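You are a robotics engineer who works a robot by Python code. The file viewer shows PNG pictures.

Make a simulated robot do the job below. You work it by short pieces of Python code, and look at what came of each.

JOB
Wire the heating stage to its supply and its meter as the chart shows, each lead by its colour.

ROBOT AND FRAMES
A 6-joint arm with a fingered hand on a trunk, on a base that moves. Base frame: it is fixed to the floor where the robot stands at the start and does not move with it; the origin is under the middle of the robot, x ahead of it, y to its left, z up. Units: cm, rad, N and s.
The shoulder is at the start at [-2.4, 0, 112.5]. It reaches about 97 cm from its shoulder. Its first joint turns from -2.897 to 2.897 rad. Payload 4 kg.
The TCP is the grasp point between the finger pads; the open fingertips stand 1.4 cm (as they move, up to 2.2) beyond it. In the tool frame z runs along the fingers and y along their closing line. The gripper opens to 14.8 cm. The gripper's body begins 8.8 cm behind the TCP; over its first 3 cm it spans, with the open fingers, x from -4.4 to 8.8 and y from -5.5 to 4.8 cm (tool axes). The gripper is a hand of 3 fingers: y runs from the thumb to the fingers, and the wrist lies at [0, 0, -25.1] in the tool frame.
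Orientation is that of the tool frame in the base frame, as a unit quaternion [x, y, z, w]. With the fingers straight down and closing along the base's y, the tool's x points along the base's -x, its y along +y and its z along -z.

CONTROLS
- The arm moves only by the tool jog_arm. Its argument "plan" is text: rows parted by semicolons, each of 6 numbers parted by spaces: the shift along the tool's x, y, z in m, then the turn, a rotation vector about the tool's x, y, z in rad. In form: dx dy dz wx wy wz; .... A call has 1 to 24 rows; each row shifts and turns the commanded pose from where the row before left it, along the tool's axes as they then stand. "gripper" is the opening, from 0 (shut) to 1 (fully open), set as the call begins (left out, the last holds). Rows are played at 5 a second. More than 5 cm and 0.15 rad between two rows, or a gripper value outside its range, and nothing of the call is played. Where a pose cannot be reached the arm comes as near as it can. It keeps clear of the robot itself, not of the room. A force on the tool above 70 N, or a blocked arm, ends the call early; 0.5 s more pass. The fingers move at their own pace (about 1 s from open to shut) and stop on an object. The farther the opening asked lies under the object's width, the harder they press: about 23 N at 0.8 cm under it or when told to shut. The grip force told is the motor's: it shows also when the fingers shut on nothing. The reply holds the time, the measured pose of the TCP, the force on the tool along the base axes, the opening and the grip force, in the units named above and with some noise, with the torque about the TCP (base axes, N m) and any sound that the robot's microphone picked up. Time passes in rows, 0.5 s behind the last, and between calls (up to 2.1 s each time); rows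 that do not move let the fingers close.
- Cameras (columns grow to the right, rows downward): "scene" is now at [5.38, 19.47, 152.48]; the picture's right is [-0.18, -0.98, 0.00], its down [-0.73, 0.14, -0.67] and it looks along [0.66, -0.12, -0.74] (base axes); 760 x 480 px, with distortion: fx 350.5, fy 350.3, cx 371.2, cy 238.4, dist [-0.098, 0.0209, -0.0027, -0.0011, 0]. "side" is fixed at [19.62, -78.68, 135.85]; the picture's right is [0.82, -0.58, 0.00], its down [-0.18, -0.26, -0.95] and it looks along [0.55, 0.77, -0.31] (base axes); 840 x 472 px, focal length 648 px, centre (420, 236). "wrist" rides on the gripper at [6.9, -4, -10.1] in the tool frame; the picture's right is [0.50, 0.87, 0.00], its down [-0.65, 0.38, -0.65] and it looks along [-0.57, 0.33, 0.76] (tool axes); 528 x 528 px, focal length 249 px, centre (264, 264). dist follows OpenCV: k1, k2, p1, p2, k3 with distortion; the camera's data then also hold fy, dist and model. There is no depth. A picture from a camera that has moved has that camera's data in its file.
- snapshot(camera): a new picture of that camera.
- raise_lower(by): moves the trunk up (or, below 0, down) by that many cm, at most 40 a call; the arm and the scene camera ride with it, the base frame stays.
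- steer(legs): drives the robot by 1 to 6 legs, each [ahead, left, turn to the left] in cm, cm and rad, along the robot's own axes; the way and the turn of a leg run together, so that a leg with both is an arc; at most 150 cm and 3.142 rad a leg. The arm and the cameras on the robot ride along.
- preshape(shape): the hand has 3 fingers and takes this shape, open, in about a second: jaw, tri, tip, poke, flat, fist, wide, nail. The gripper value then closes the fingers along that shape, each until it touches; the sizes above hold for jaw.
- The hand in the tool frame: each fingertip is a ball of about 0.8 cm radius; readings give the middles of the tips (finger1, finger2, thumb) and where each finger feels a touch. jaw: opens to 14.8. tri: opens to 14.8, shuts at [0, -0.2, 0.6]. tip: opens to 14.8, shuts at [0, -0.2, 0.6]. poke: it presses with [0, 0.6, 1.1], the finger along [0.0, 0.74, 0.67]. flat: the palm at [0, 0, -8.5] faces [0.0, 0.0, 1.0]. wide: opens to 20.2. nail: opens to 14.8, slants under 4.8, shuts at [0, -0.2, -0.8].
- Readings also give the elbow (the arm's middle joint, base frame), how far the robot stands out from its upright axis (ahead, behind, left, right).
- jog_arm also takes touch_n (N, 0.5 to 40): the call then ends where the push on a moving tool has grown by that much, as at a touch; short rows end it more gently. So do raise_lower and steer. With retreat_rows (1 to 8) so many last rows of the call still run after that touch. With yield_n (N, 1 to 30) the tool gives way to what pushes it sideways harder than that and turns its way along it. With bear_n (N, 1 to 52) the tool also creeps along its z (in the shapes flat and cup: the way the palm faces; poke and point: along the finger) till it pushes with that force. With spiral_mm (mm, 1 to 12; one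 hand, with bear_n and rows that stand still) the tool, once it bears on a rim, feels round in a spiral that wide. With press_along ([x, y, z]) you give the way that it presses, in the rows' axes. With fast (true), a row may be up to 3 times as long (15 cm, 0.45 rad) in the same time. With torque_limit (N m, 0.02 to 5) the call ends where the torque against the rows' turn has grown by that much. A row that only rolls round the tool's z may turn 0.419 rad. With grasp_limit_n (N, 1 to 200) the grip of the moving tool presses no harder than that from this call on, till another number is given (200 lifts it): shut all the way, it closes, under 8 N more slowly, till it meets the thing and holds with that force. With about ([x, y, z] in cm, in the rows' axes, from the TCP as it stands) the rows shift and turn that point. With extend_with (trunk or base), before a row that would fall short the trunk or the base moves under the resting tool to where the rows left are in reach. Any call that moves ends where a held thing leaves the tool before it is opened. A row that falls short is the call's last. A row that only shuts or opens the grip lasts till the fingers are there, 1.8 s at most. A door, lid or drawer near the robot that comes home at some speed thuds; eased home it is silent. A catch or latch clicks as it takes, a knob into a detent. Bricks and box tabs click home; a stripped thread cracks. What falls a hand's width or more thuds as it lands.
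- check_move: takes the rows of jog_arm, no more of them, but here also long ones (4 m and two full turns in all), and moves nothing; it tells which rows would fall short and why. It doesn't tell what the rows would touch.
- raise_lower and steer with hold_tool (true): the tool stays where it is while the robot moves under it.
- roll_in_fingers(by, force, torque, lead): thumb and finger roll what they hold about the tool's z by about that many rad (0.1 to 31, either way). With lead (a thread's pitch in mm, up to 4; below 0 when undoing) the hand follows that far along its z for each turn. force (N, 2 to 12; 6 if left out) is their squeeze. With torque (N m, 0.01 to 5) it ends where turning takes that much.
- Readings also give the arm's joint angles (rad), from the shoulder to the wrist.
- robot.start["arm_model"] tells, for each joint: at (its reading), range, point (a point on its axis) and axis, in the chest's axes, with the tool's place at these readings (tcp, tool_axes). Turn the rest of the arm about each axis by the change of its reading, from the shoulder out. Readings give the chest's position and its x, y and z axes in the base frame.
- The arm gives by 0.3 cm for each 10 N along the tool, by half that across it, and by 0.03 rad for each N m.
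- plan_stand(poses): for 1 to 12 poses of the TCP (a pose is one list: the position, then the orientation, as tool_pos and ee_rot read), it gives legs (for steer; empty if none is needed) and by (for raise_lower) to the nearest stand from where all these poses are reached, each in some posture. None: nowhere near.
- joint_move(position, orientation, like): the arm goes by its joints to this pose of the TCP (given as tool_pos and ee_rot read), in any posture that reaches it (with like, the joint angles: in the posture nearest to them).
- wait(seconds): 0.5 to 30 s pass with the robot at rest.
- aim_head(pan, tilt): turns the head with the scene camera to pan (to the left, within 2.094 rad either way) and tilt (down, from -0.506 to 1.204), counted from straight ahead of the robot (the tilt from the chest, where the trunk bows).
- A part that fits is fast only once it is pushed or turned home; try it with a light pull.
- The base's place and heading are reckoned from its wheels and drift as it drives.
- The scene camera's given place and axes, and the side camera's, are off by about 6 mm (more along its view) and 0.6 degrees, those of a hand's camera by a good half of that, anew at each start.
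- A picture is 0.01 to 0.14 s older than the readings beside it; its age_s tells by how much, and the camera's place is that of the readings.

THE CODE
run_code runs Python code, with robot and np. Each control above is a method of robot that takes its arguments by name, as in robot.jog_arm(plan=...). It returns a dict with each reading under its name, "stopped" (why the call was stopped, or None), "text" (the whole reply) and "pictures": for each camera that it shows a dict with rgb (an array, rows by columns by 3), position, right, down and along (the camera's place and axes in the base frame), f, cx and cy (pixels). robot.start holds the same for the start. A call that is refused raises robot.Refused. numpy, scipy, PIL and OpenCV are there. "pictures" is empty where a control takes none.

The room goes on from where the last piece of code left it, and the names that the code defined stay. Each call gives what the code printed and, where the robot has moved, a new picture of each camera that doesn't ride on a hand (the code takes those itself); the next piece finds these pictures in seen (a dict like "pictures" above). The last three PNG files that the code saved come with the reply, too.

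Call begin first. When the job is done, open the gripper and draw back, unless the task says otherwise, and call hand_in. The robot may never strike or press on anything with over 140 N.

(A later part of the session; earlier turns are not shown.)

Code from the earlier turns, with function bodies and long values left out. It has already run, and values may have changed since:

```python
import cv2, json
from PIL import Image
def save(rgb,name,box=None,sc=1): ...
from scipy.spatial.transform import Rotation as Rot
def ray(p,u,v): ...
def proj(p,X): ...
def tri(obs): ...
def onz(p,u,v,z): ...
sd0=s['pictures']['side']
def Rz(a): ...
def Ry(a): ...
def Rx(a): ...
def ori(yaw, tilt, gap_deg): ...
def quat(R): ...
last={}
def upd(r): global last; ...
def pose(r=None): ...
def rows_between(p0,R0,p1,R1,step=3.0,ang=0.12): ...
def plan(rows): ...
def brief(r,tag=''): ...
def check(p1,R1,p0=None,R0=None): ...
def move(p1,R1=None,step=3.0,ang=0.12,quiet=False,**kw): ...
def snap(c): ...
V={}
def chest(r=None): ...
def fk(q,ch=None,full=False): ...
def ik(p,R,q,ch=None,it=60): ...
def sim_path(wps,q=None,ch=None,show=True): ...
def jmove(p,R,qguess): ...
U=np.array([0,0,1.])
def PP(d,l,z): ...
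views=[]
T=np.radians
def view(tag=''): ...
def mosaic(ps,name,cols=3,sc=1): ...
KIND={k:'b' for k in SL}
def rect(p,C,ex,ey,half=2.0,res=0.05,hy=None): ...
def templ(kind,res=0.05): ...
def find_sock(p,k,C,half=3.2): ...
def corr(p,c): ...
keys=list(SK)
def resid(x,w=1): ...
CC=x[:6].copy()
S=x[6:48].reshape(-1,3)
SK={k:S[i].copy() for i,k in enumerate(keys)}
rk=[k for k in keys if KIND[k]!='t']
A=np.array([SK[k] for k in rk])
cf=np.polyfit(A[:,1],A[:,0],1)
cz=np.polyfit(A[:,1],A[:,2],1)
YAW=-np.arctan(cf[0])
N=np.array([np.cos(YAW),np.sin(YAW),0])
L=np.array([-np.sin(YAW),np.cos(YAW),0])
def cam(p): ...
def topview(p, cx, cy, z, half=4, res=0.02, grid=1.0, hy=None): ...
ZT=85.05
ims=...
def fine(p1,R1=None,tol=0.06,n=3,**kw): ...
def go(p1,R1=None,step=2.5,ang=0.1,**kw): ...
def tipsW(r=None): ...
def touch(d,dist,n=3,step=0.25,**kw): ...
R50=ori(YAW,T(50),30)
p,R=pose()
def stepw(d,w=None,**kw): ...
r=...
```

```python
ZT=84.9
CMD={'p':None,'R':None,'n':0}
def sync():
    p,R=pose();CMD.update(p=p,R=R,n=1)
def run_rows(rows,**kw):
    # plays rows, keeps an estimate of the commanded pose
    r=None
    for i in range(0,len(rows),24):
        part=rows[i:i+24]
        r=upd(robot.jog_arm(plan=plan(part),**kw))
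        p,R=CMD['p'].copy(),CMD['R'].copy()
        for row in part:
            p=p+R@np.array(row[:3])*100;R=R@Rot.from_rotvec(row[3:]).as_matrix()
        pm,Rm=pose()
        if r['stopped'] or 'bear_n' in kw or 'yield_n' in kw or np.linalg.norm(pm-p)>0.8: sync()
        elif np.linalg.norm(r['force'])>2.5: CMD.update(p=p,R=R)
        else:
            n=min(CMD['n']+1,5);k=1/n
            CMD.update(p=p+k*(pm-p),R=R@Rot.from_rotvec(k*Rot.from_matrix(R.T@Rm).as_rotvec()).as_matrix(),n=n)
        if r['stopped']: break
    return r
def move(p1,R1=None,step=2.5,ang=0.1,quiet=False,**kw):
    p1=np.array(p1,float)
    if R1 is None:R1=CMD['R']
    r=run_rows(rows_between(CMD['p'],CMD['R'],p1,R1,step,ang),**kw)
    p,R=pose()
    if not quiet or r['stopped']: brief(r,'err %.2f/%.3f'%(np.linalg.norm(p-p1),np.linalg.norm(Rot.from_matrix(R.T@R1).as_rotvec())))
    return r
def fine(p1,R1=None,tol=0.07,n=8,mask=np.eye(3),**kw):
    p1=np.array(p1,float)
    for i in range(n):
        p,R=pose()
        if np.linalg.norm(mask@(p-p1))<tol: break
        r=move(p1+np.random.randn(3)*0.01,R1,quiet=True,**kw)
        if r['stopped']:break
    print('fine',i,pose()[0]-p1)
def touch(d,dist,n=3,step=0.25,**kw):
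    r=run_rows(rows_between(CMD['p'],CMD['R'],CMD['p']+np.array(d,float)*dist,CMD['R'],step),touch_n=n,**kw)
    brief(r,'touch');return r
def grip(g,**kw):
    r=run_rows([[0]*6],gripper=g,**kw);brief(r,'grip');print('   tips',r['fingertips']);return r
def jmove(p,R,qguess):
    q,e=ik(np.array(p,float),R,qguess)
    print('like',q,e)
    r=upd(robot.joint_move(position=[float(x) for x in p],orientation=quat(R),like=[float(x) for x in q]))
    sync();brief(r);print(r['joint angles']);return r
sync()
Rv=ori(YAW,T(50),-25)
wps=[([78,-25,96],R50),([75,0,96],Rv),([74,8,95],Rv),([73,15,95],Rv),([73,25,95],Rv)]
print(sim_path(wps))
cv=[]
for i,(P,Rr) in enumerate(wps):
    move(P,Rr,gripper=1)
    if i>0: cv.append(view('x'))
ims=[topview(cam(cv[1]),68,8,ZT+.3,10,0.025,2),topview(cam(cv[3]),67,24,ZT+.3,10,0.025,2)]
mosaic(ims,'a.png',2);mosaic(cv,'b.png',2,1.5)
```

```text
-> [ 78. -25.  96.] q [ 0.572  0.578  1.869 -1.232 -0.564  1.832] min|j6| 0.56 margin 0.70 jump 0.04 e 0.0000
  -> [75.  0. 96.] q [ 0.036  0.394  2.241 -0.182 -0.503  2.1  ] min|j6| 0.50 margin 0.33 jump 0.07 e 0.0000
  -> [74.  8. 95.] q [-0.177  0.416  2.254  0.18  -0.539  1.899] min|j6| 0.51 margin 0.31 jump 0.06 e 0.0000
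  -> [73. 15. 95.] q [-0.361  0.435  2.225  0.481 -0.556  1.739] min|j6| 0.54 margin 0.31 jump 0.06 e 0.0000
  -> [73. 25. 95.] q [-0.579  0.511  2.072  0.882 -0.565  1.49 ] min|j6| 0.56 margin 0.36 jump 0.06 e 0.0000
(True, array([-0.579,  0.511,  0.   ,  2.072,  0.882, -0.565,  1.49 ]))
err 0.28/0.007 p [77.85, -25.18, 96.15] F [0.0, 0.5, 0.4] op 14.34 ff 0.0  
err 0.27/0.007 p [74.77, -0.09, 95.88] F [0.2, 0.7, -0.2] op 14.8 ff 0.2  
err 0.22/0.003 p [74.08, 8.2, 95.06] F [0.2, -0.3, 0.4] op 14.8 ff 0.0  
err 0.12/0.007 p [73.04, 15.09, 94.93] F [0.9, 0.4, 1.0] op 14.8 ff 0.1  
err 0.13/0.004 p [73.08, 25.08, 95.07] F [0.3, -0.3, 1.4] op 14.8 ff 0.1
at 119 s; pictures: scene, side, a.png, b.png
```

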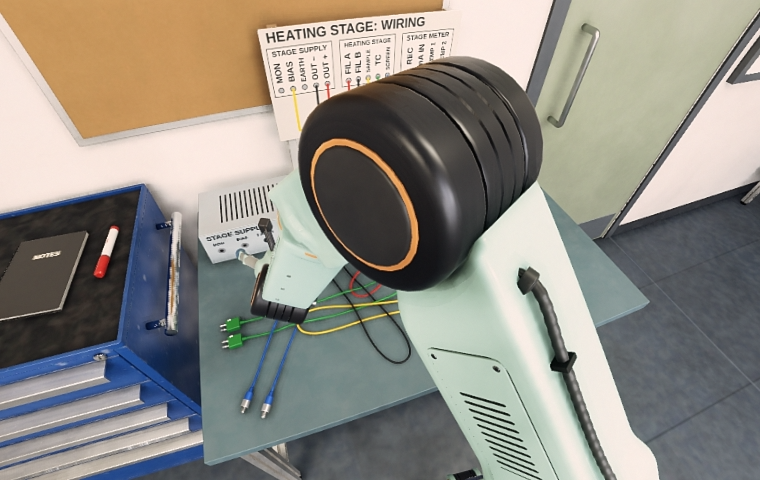

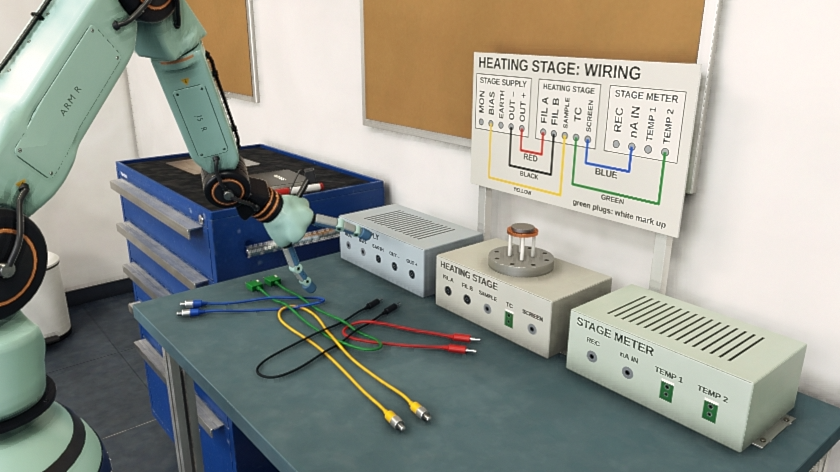

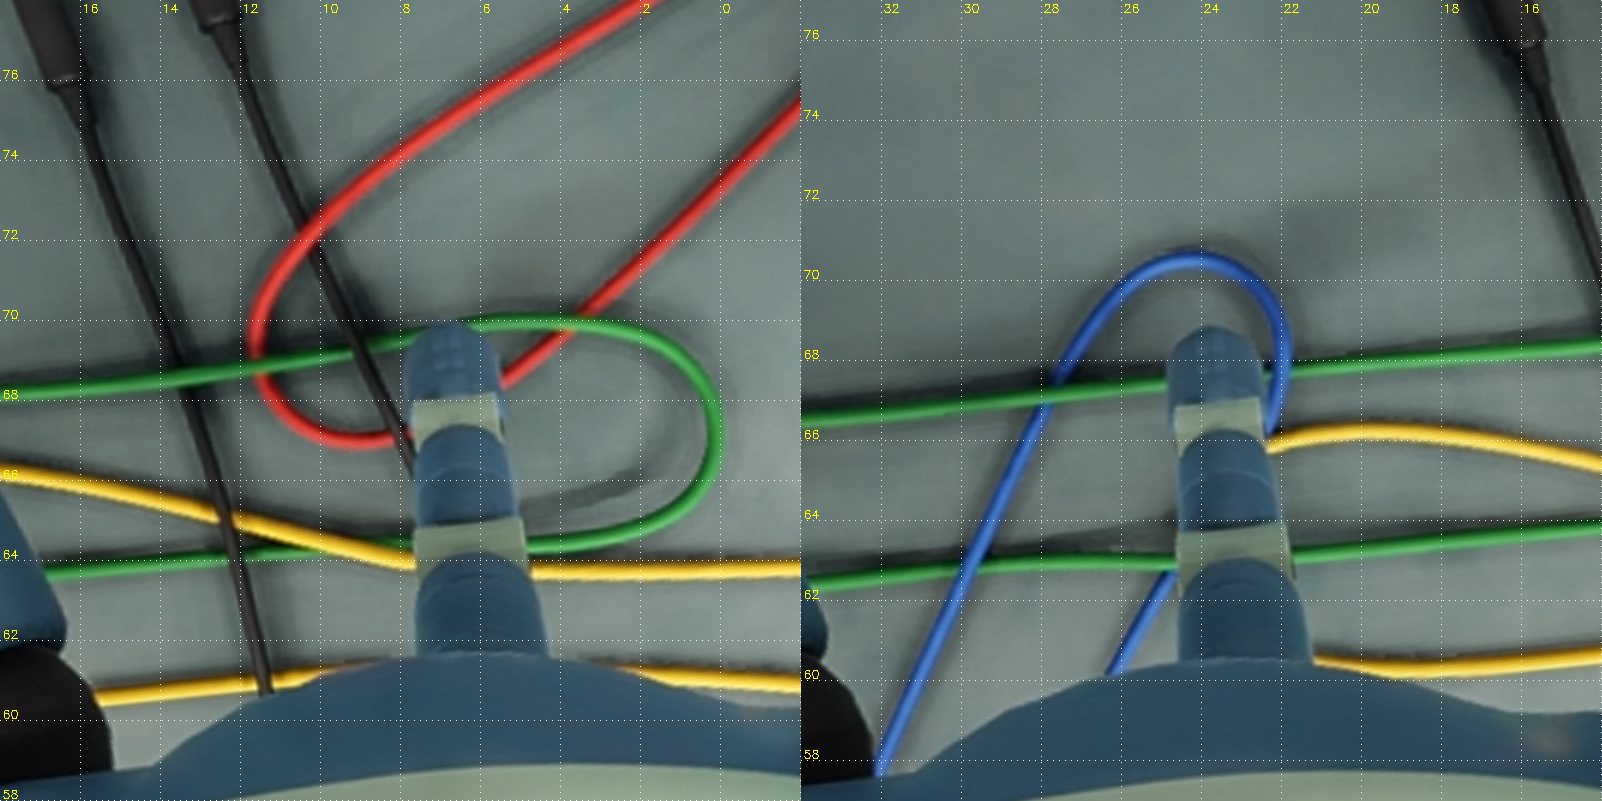

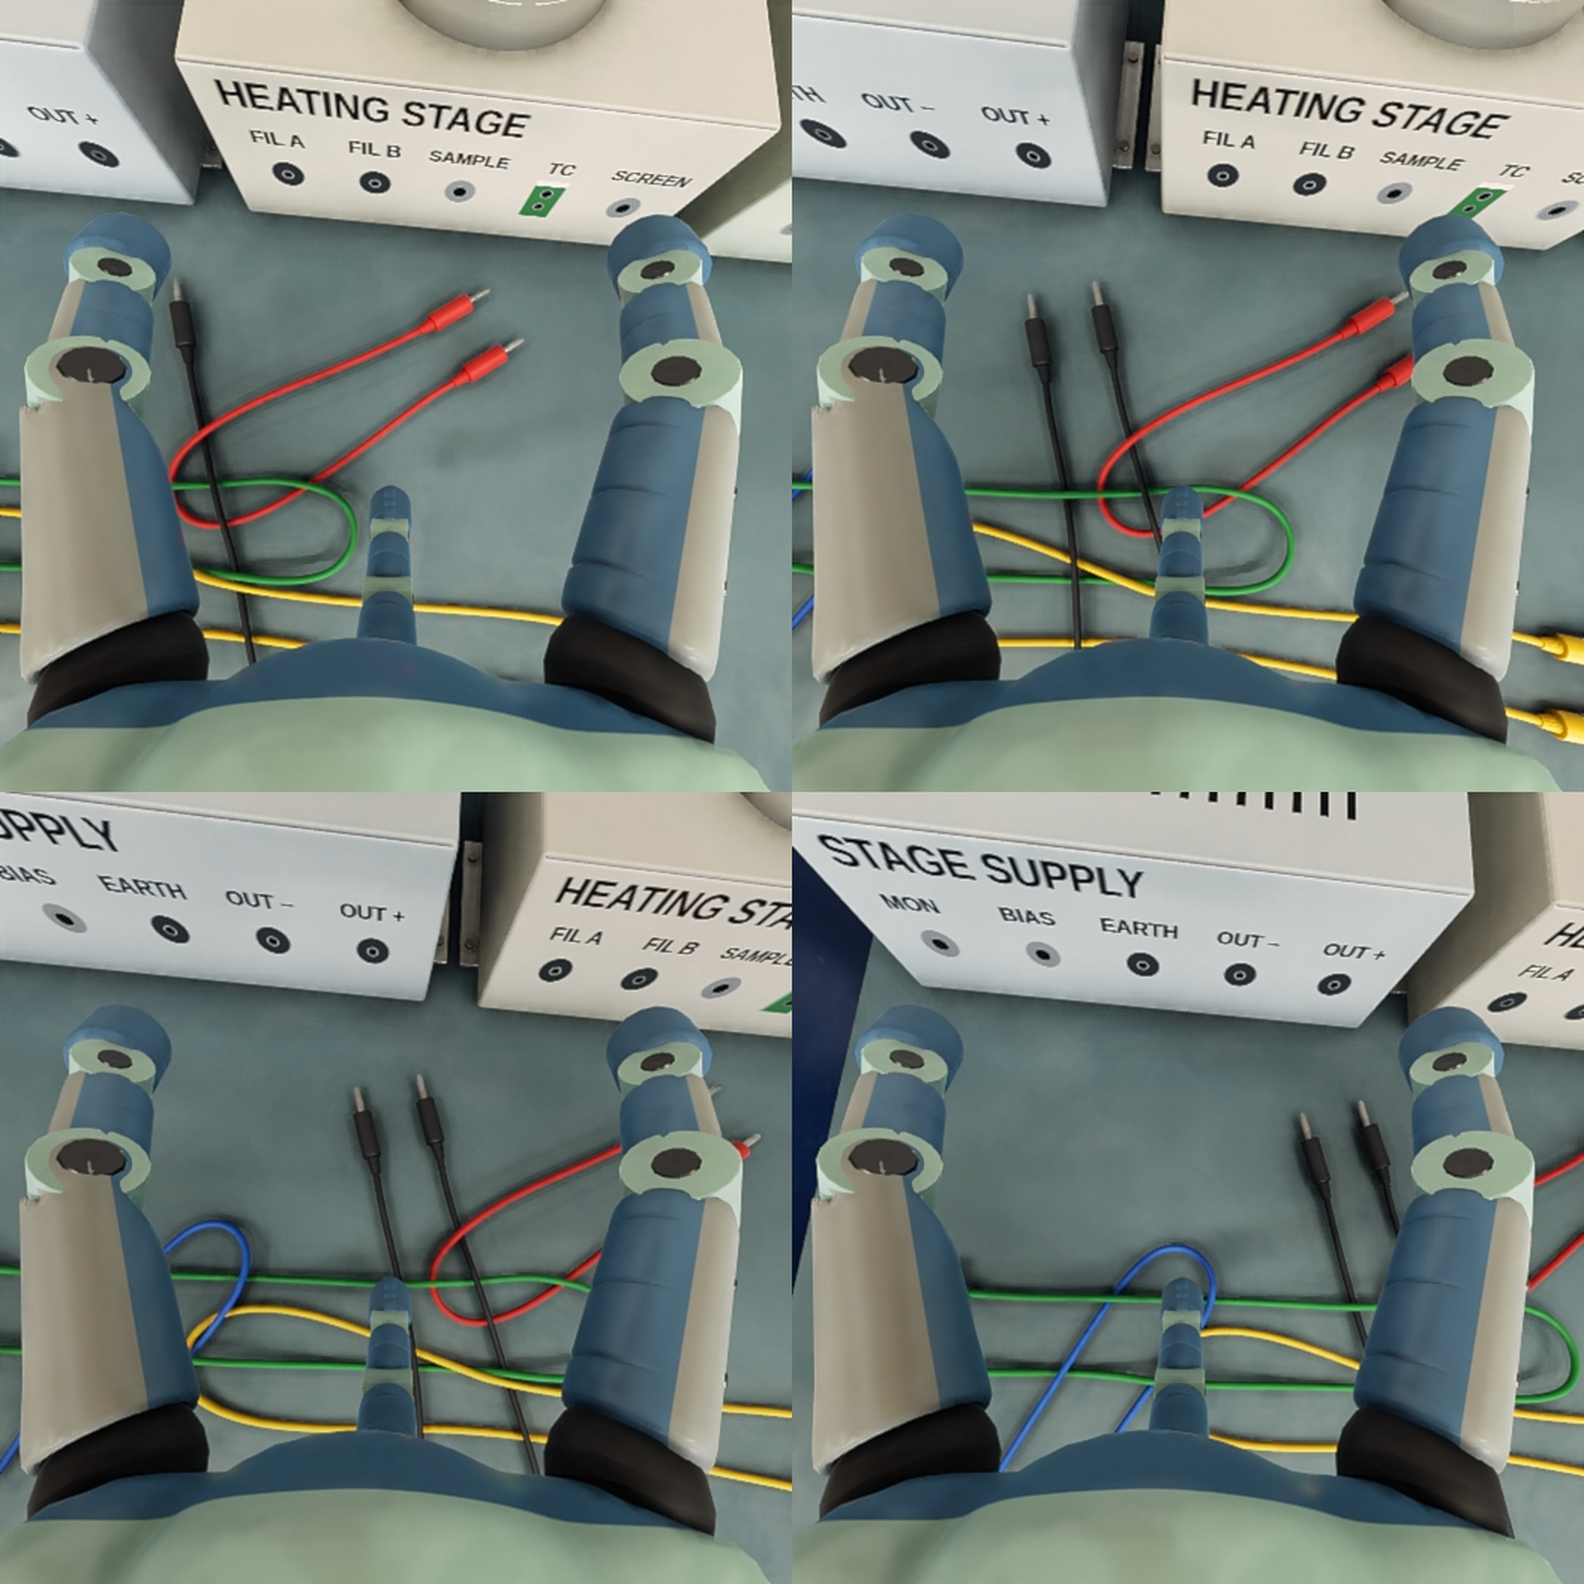

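```python
ims=[topview(cam(cv[1]),78.5,14.5,ZT+.55,4,0.016),topview(cam(cv[2]),78.5,14.5,ZT+.55,4,0.016),topview(cam(views[1]),78.5,14.5,ZT+.55,4,0.016),
     topview(cam(cv[0]),80.5,-5,ZT+.55,4,0.016),topview(cam(V['r0']),80.5,-5,ZT+.55,4,0.016),topview(cam(views[0]),80.5,-5,ZT+.55,4,0.016)]
mosaic(ims,'a.png',3)
so=[]
for k in SK:
    f=find_sock(sd0,k,S[keys.index(k)]); 
    if f: print(k,f[0],round(f[1],2),f[0]-proj(sd0,S[keys.index(k)])); so.append((S[keys.index(k)],f[0]))
save(sd0['rgb'],'b.png',(165,265,495,445),5)
```

```text
MON [348.002 244.848] 0.97 [-2.372 -1.572]
BIAS [362.474 251.446] 0.97 [-2.353 -1.51 ]
EARTH [377.874 258.462] 0.95 [-2.352 -1.502]
OUT- [394.035 265.948] 0.96 [-2.421 -1.407]
OUT+ [411.401 273.816] 0.97 [-2.37  -1.485]
FILA [447.65  290.349] 0.97 [-2.079 -1.252]
FILB [466.576 298.979] 0.97 [-2.279 -1.395]
SAMPLE [486.765 308.34 ] 0.98 [-2.286 -1.263]
TC [508.363 319.305] 0.94 [-2.52  -1.244]
SCREEN [531.48  328.695] 0.99 [-2.49  -1.302]
REC [591.327 356.053] 0.98 [-2.202 -0.936]
nA [626.933 372.304] 0.98 [-2.319 -0.923]
T1 [665.834 391.408] 0.94 [-3.018 -1.102]
T2 [709.346 411.347] 0.95 [-3.842 -1.477]
at 119 s; pictures: a.png, b.png
```

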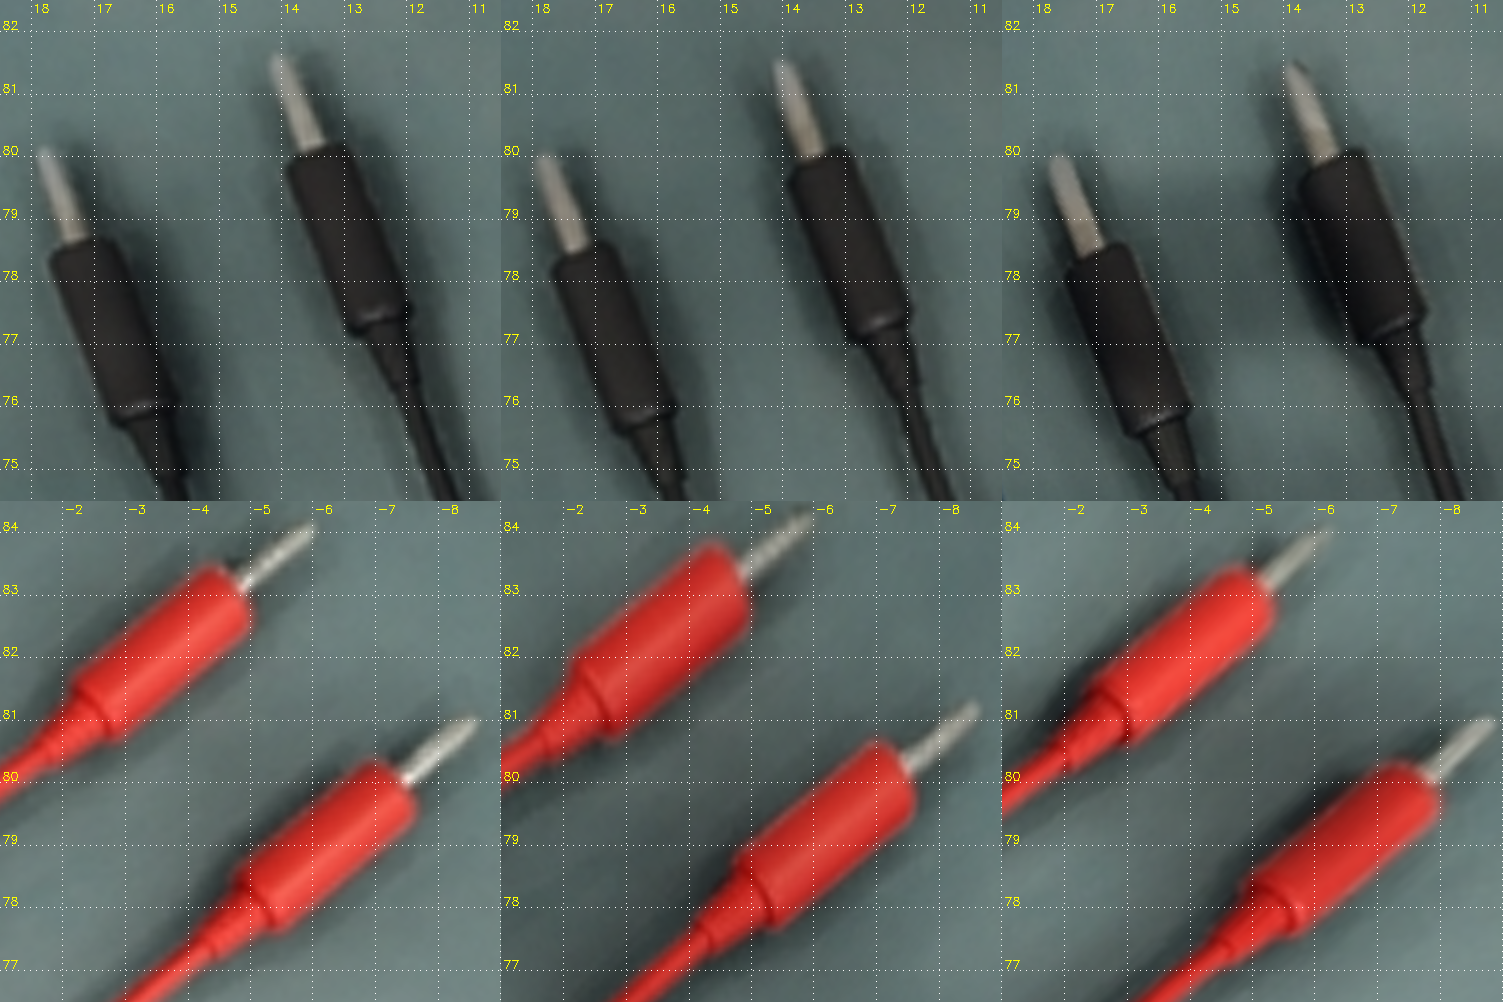

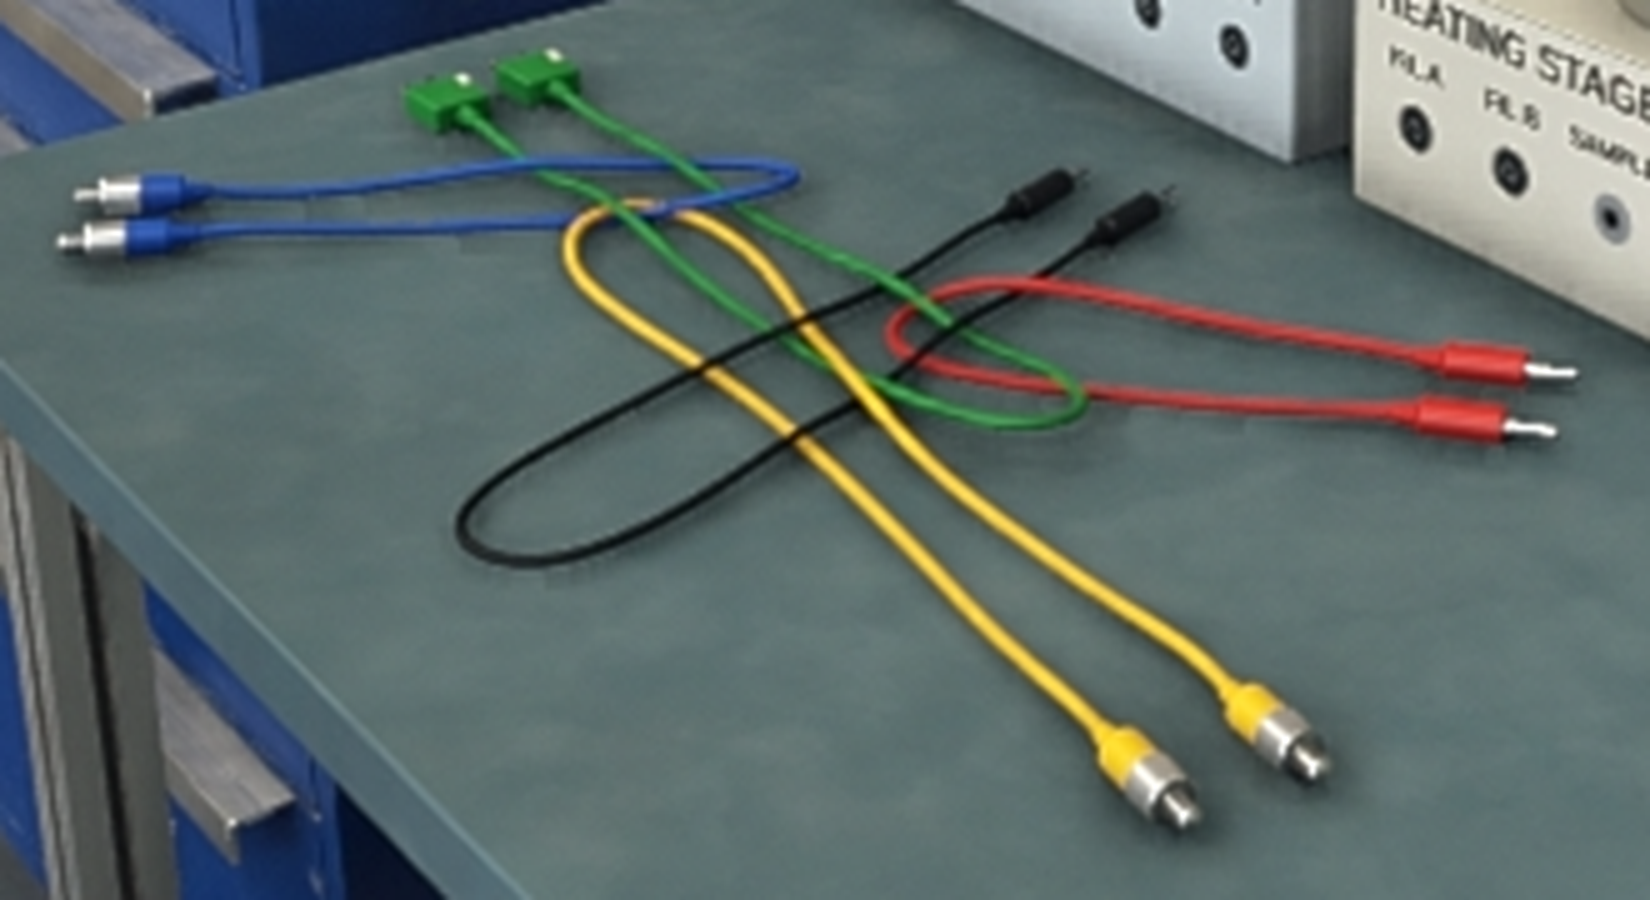

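```python
def panelview(p,C,half=4,res=0.02,d=0,grid=1.0,hy=None):
    hy=hy or half
    im=rect(p,C-N*d,-L,-U,half,res,hy).copy()
    for g in np.arange(np.ceil(C[2]-hy),C[2]+hy,grid):
        j=int(round((C[2]+hy-g)/res));im[min(j,im.shape[0]-1),::6]=(255,0,0);cv2.putText(im,'%g'%g,(2,j-2),0,0.4,(255,0,0))
    return im
ims=[panelview(cam(p),SK['FILA']+U*0.8-L*0,3,0.02,hy=6) for p in (views[0],views[5],cv[0],V['r0'],V['k0'])]
mosaic(ims,'a.png',5)
# red body centroids
def redmask(rgb):
    f=rgb.astype(float);return np.clip((f[...,0]-f[...,1]-30)/60,0,1)
for z in (85.45,85.65,85.85):
    out=[]
    for p in (cv[0],V['r0'],views[0],views[5],V['t0'],views[1]):
        a=np.array([0.61,-0.79,0]);b=np.array([0.79,0.61,0])
        m=redmask(rect(cam(p),np.array([81.9,-3.6,z]),a,b,1.0,0.02,1.5))
        w=m.sum(1);out.append((w@np.arange(len(w)))/w.sum()*0.02-1.5)
    print(z,np.array(out))
print([cam(p)['position'] for p in (cv[0],V['r0'],views[0],views[5],V['t0'],views[1])])
```

```text
85.45 [ 0.129  0.301 -0.075  0.026  0.056 -0.081]
85.65 [ 0.083  0.164 -0.093 -0.018 -0.002 -0.008]
85.85 [ 0.038  0.028 -0.111 -0.062 -0.061  0.061]
[array([ 72.015,   0.166, 108.588]), array([ 67.852,  -4.139, 102.181]), array([ 71.974,   5.4  , 104.664]), array([ 72.044,   0.358, 108.164]), array([ 64.341,   6.179, 110.042]), array([ 70.987,  19.19 , 103.654])]
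at 119 s; pictures: a.png
```

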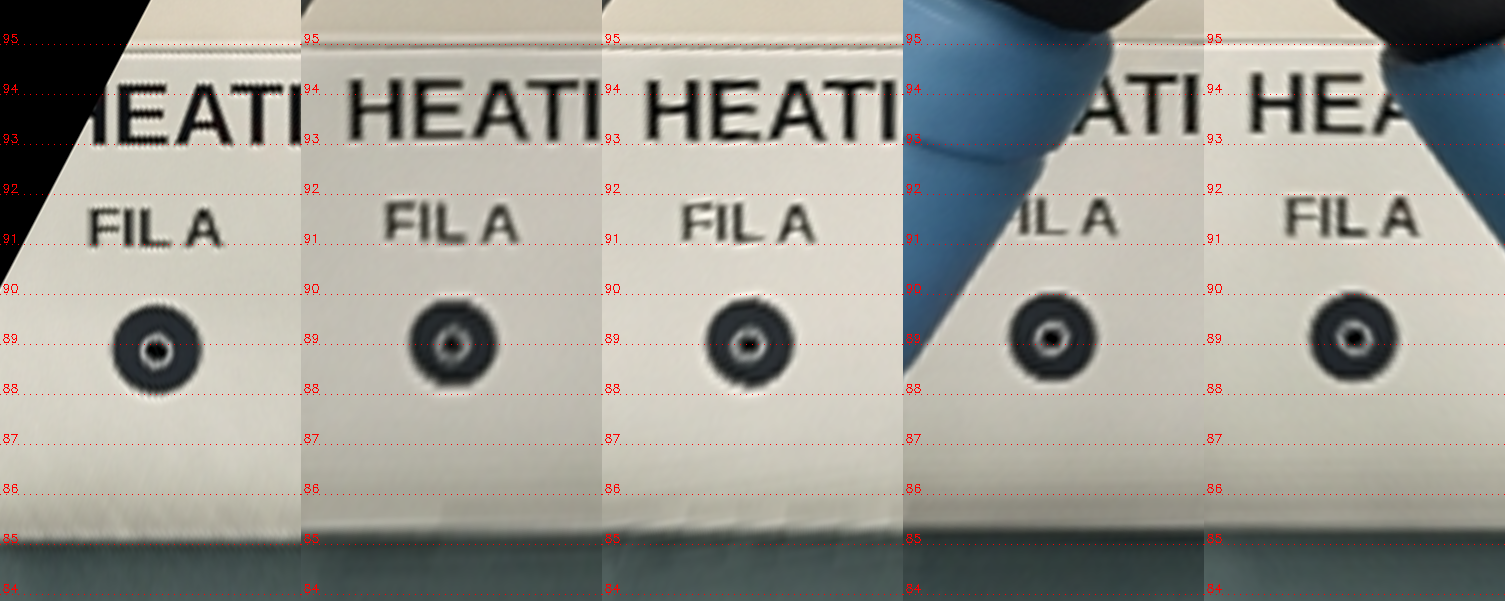

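```python
ZT=85.05
D30=np.array([np.cos(T(30)),np.sin(T(30)),0])
def pinch_tool(r): return -0.5*r*D30+np.array([0,0,0.55])
def hv(a): return np.array([np.cos(a),np.sin(a),0])
def tcp_for(Ppinch,R,r): return np.array(Ppinch,float)-R@pinch_tool(r)
hd=T(20.4);Rg=ori(hd,T(50),30)
Pk=np.array([76.4,16.42,ZT+1.05])
Pg=tcp_for(Pk,Rg,1.8)
print(Pg,sim_path([(Pg+U*8,Rg),(Pg,Rg)]))
move(Pg+U*8,Rg,gripper=0.2)
move(Pg+U*2.5,Rg)
p=view('k1')
def mark(im,pts,cx,cy,half,res,col=(0,255,255),rad=0):
    for X in pts:
        c=(int(round((cy+half-X[1])/res)),int(round((cx+half-X[0])/res)))
        cv2.circle(im,c,max(2,int(rad/res)),col,1)
    return im
im=topview(cam(p),77.5,16,ZT+.55,5,0.0125)
mark(im,tipsW()[1:],77.5,16,5,0.0125,rad=1.05)
save(im,'a.png');save(p['rgb'],'b.png',None,2)
```

```text
-> [76.547 16.475 95.143] q [-0.237  0.473  2.112 -0.168 -0.445  1.098] min|j6| 0.45 margin 0.43 jump 0.06 e 0.0000
  -> [76.547 16.475 87.143] q [-0.231  0.674  2.079 -0.134 -0.612  1.053] min|j6| 0.48 margin 0.46 jump 0.03 e 0.0000
[76.547 16.475 87.143] (True, array([-0.231,  0.674,  0.   ,  2.079, -0.134, -0.612,  1.053]))
err 0.14/0.004 p [76.42, 16.52, 95.15] F [0.0, -0.5, -0.2] op 2.72 ff 0.0  
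err 0.26/0.003 p [76.76, 16.62, 89.62] F [-0.4, 0.3, 0.9] op 2.83 ff 0.1
at 123 s; pictures: scene, side, a.png, b.png
```

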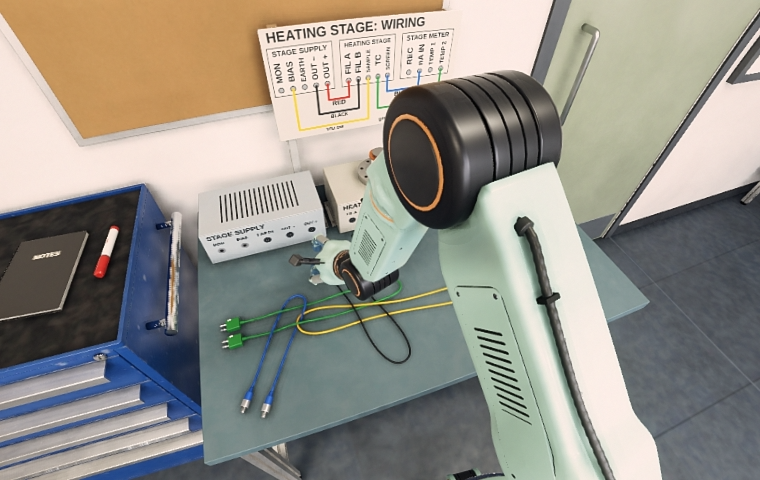

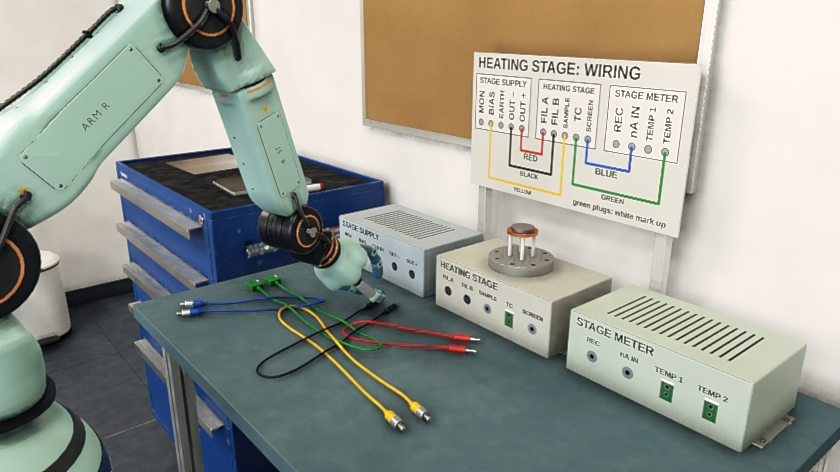

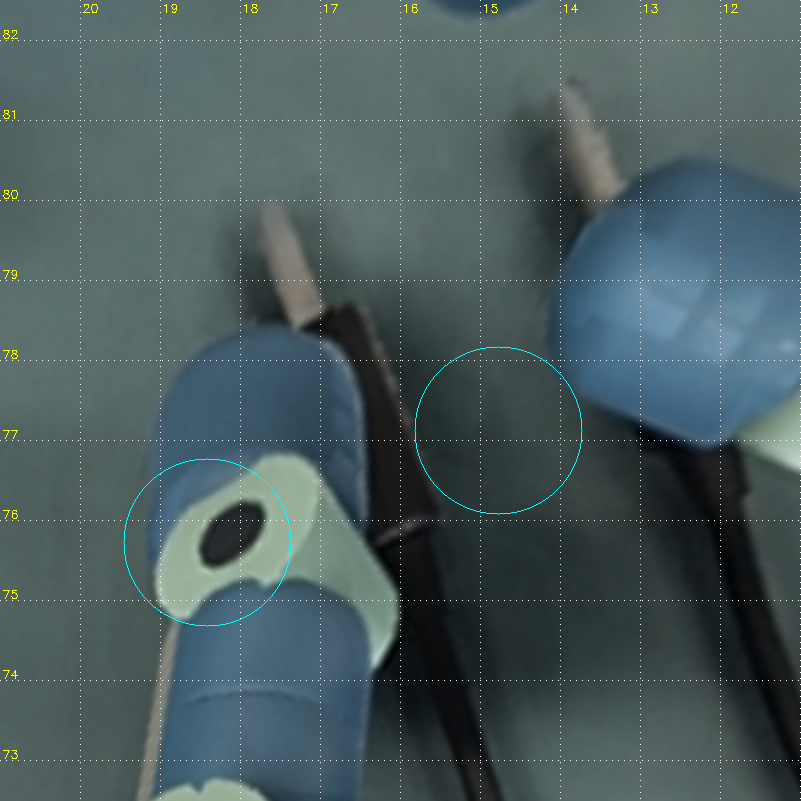

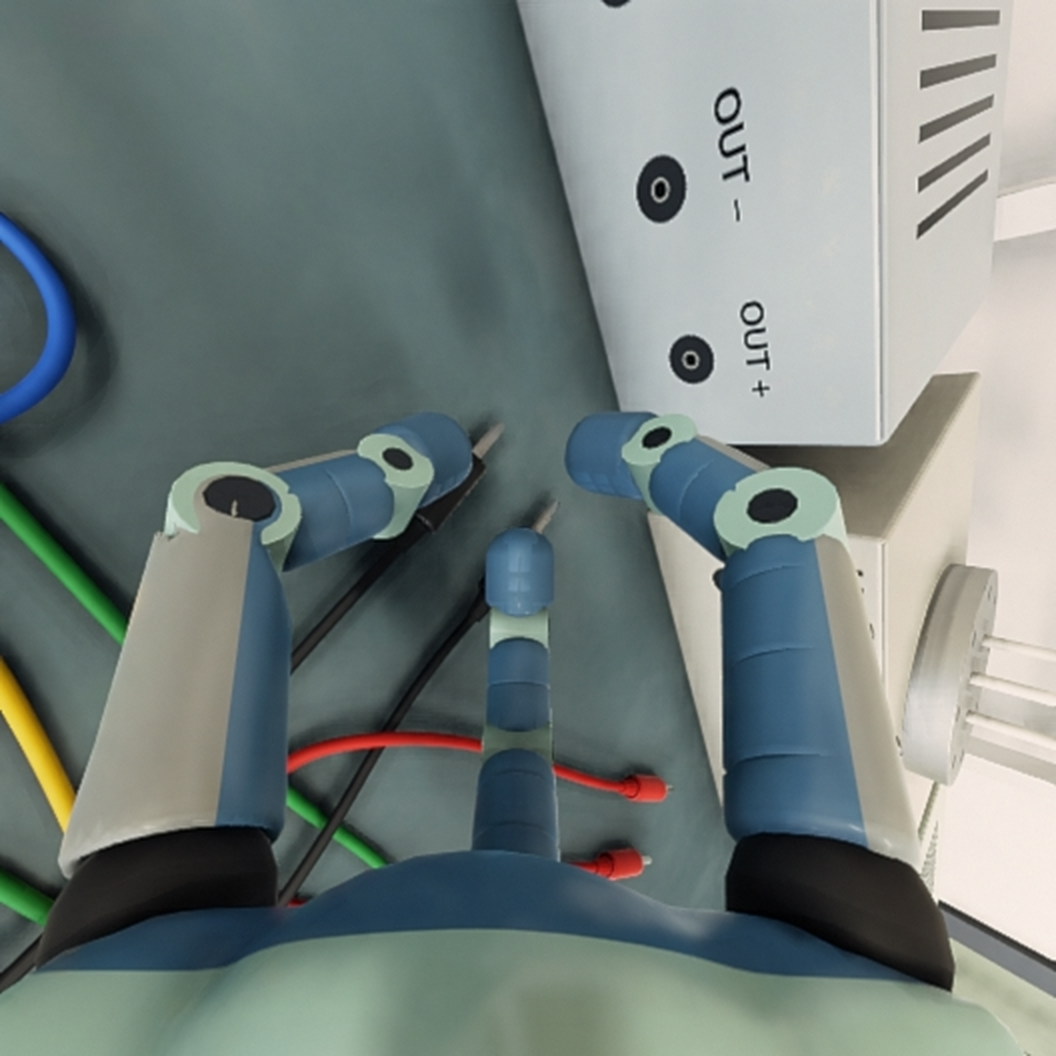

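```python
Pg=Pg+np.array([0,-0.15,0])
move(Pg+U*1.0,Rg)
r=touch(-U,1.6,n=3,step=0.2)
print(tipsW())
p1=view('k1a')
r=grip(0.15);print(tipsW())
p2=view('k1b')
def crop(p,box=(150,130,380,360),sc=3):
    return np.array(Image.fromarray(p['rgb']).crop(box).resize((int((box[2]-box[0])*sc),int((box[3]-box[1])*sc)),Image.LANCZOS))
mosaic([crop(p1),crop(p2)],'a.png',2)
```

```text
err 0.16/0.003 p [76.52, 16.17, 88.15] F [-1.5, -0.4, -0.3] op 2.83 ff 0.1  
touch p [76.45, 16.49, 87.27] F [-0.5, 0.3, 0.5] op 2.9 ff 0.0 STOP:stopped in row 7: the force on the tool changed by as much as was asked; the commanded pose now lies on the row's line, as far along as the tool got {'touch': [None, None, [-0.49, -2.38, 1.46]], 'stopped in row 7': "the force on the tool changed by as much as was asked; the commanded pose now lies on the row's line, as far along as the tool got"}
[[78.192 17.169 88.741]
 [76.89  14.585 85.975]
 [75.607 18.185 86.032]]
grip p [76.43, 16.46, 87.24] F [-0.6, 0.2, 0.4] op 2.2 ff 0.1 STOP:stopped in row 1: the held thing left the tool; the commanded pose is now the measured one {'mean force': [-0.16, -0.42, 1.2], 'stopped in row 1': 'the held thing left the tool; the commanded pose is now the measured one'}
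   tips [[1.68, 0.93, 0.58], [-1.68, 0.98, 0.67], [-0.01, -1.84, 0.6]]
[[77.988 17.078 88.342]
 [76.923 14.842 86.069]
 [75.748 17.901 86.143]]
at 128 s; pictures: scene, side, a.png
```

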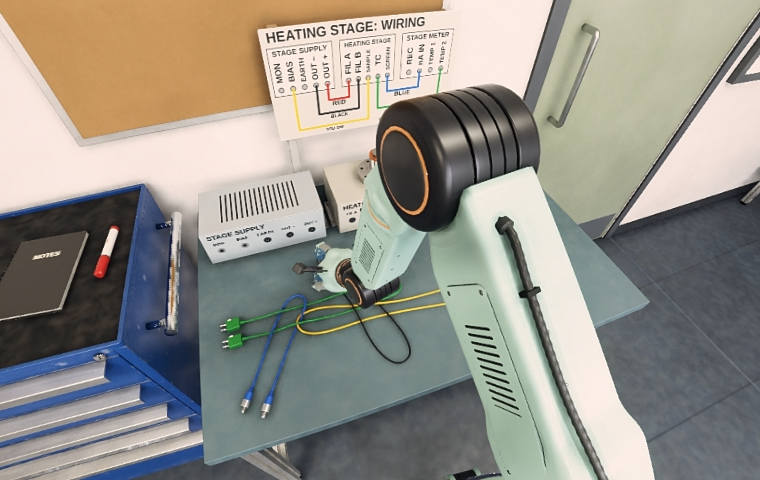

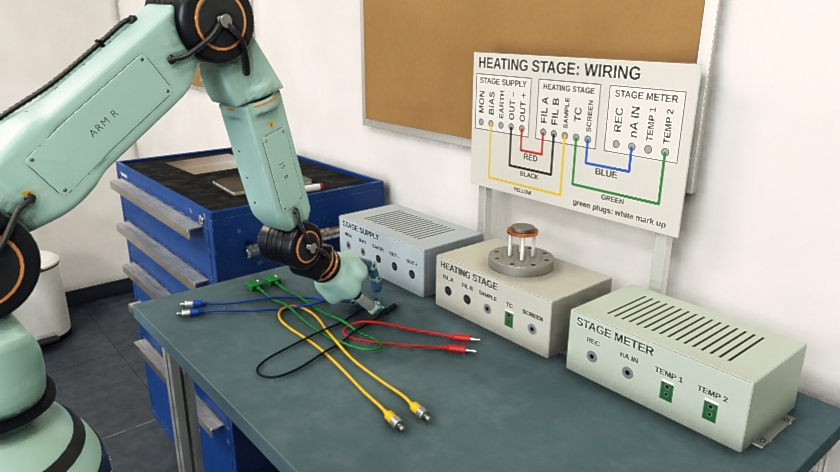

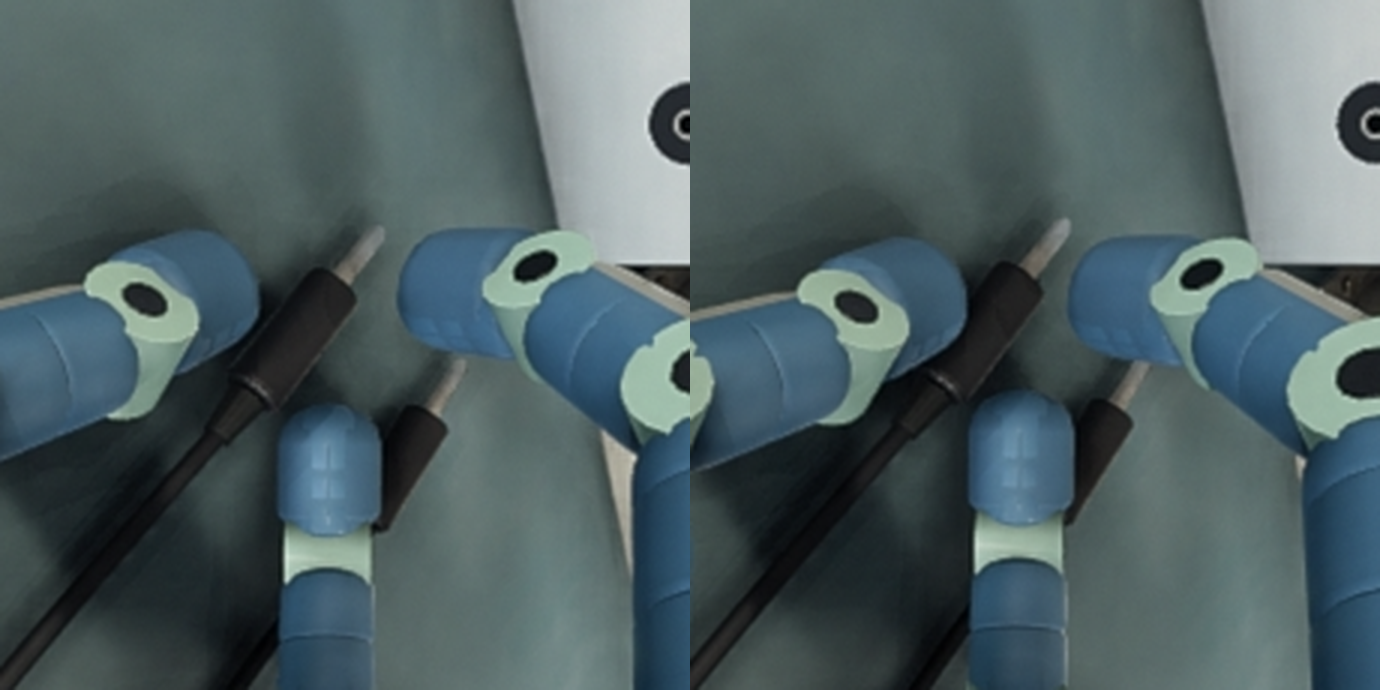

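```python
def tl(d): return [float(x) for x in pose()[1].T@np.array(d,float)]
def bear(d,n,rows=3,**kw):
    r=run_rows([[0]*6]*rows,bear_n=n,press_along=tl(d),**kw);brief(r,'bear');return r
r=bear(-U,4,rows=5);print(tipsW())
r=grip(0,grasp_limit_n=10);print(tipsW())
p1=view('k1c');brief(last);print(last['fingertips'])
save(crop(p1,sc=4),'a.png')
```

```text
bear p [76.37, 16.41, 87.05] F [-0.3, 1.5, 3.9] op 2.27 ff 0.0  {'mean force': [-0.16, 0.58, 1.73], 'touch': [None, None, [-0.53, -2.0, 1.54]]}
[[77.927 17.025 88.156]
 [76.813 14.887 85.976]
 [75.669 17.75  86.037]]
grip p [76.48, 16.32, 86.85] F [0.0, -0.1, -0.3] op 1.02 ff 7.1  {'mean force': [-0.02, 0.16, 0.79]}
   tips [[0.47, 0.26, 0.66], [-1.4, 0.74, 0.6], [-0.01, -1.48, 0.6]]
[[77.275 16.624 86.84 ]
 [76.872 15.035 85.819]
 [76.02  17.511 85.89 ]]
 p [76.47, 16.32, 86.87] F [0.2, -0.2, 0.8] op 0.93 ff 7.4  {'mean force': [0.28, -0.02, 1.07], 'touch': [None, [-0.79, 0.2, 0.58], [-0.34, -0.66, 0.62]]}
[[0.18, 0.1, 0.34], [-1.0, 0.7, 0.46], [-0.01, -1.17, 0.45]]
at 131 s; pictures: scene, side, a.png
```

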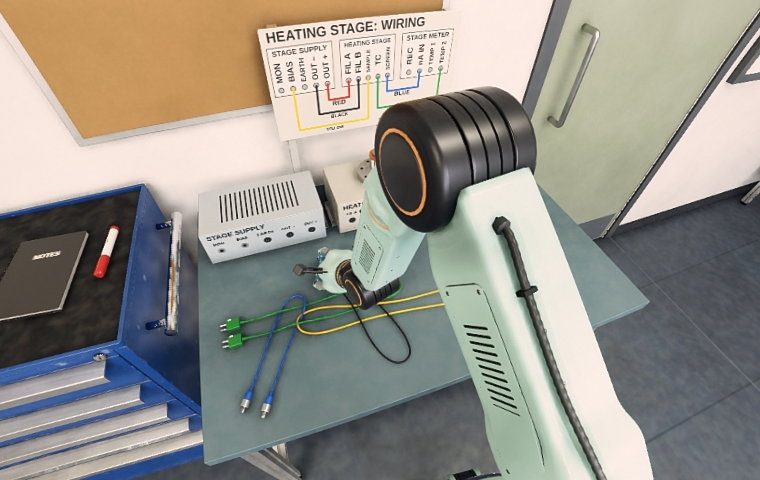

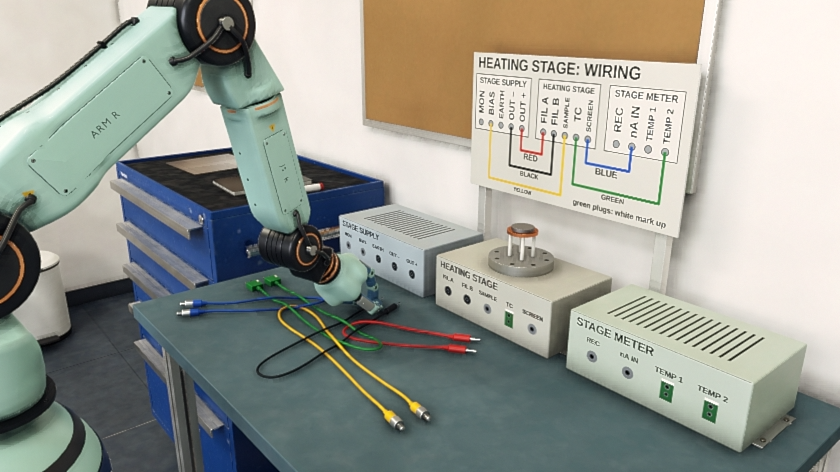

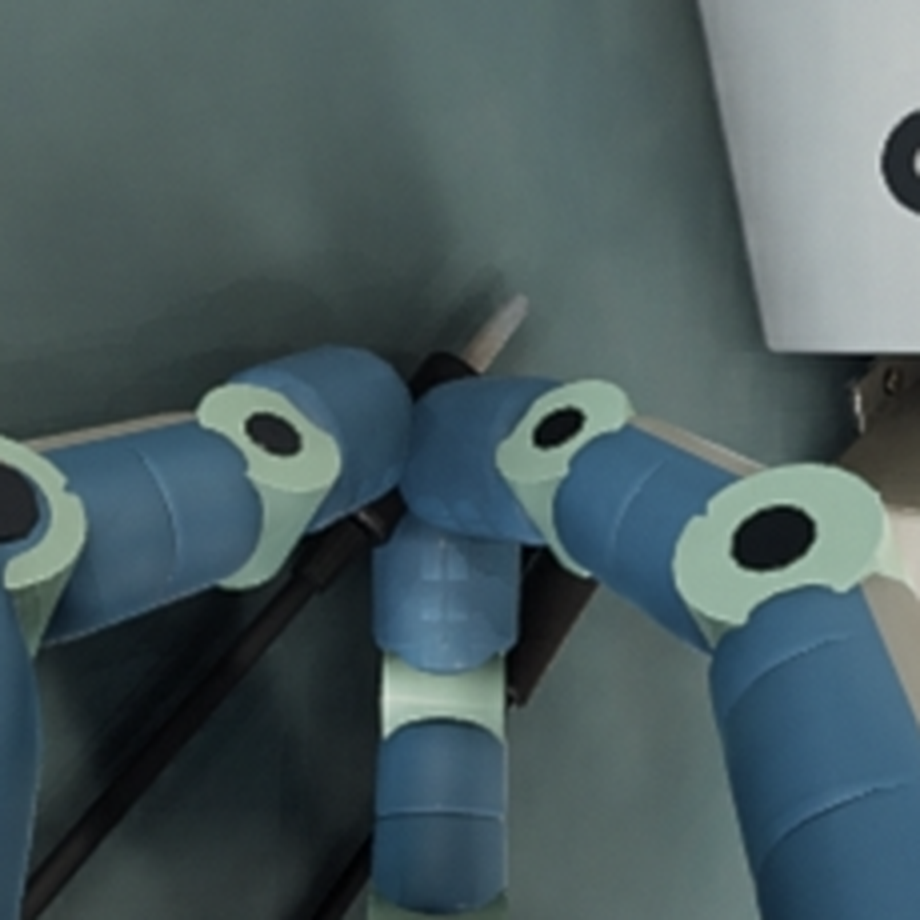

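```python
def touchesW(r=None):
    r=r or last;p,R=pose(r)
    return [None if t is None else p+R@np.array(t) for t in r.get('touch',[None]*3)]
print(touchesW())
sync()
move(CMD['p']+U*3.5,step=0.6)
p1=view('k1d');brief(last);print(last['fingertips'])
sd=snap('side')
def cropat(p,X,h=50,sc=8):
    u,v=proj(p,X);u=int(u);v=int(v)
    return crop(p,(u-h,v-h,u+h,v+h),sc)
mosaic([crop(p1,(160,130,360,330),4),cropat(sd,pose()[0])],'a.png',2)
```

```text
[None, array([76.735, 15.812, 86.05 ]), array([76.403, 16.723, 85.993])]
err 1.38/0.003 p [76.56, 16.41, 89.0] F [0.8, 0.4, 0.0] op 0.02 ff 6.6 STOP:stopped in row 6: the held thing left the tool; the commanded pose is now the measured one {'stopped in row 6': 'the held thing left the tool; the commanded pose is now the measured one'}
 p [76.55, 16.4, 89.01] F [0.3, 0.4, -0.5] op 0.02 ff 9.9  {'mean force': [-0.05, -0.09, -0.25]}
[[0.43, 0.27, 0.59], [-0.72, 0.27, 0.68], [-0.04, -0.7, 0.67]]
at 133 s; pictures: scene, side, a.png
```

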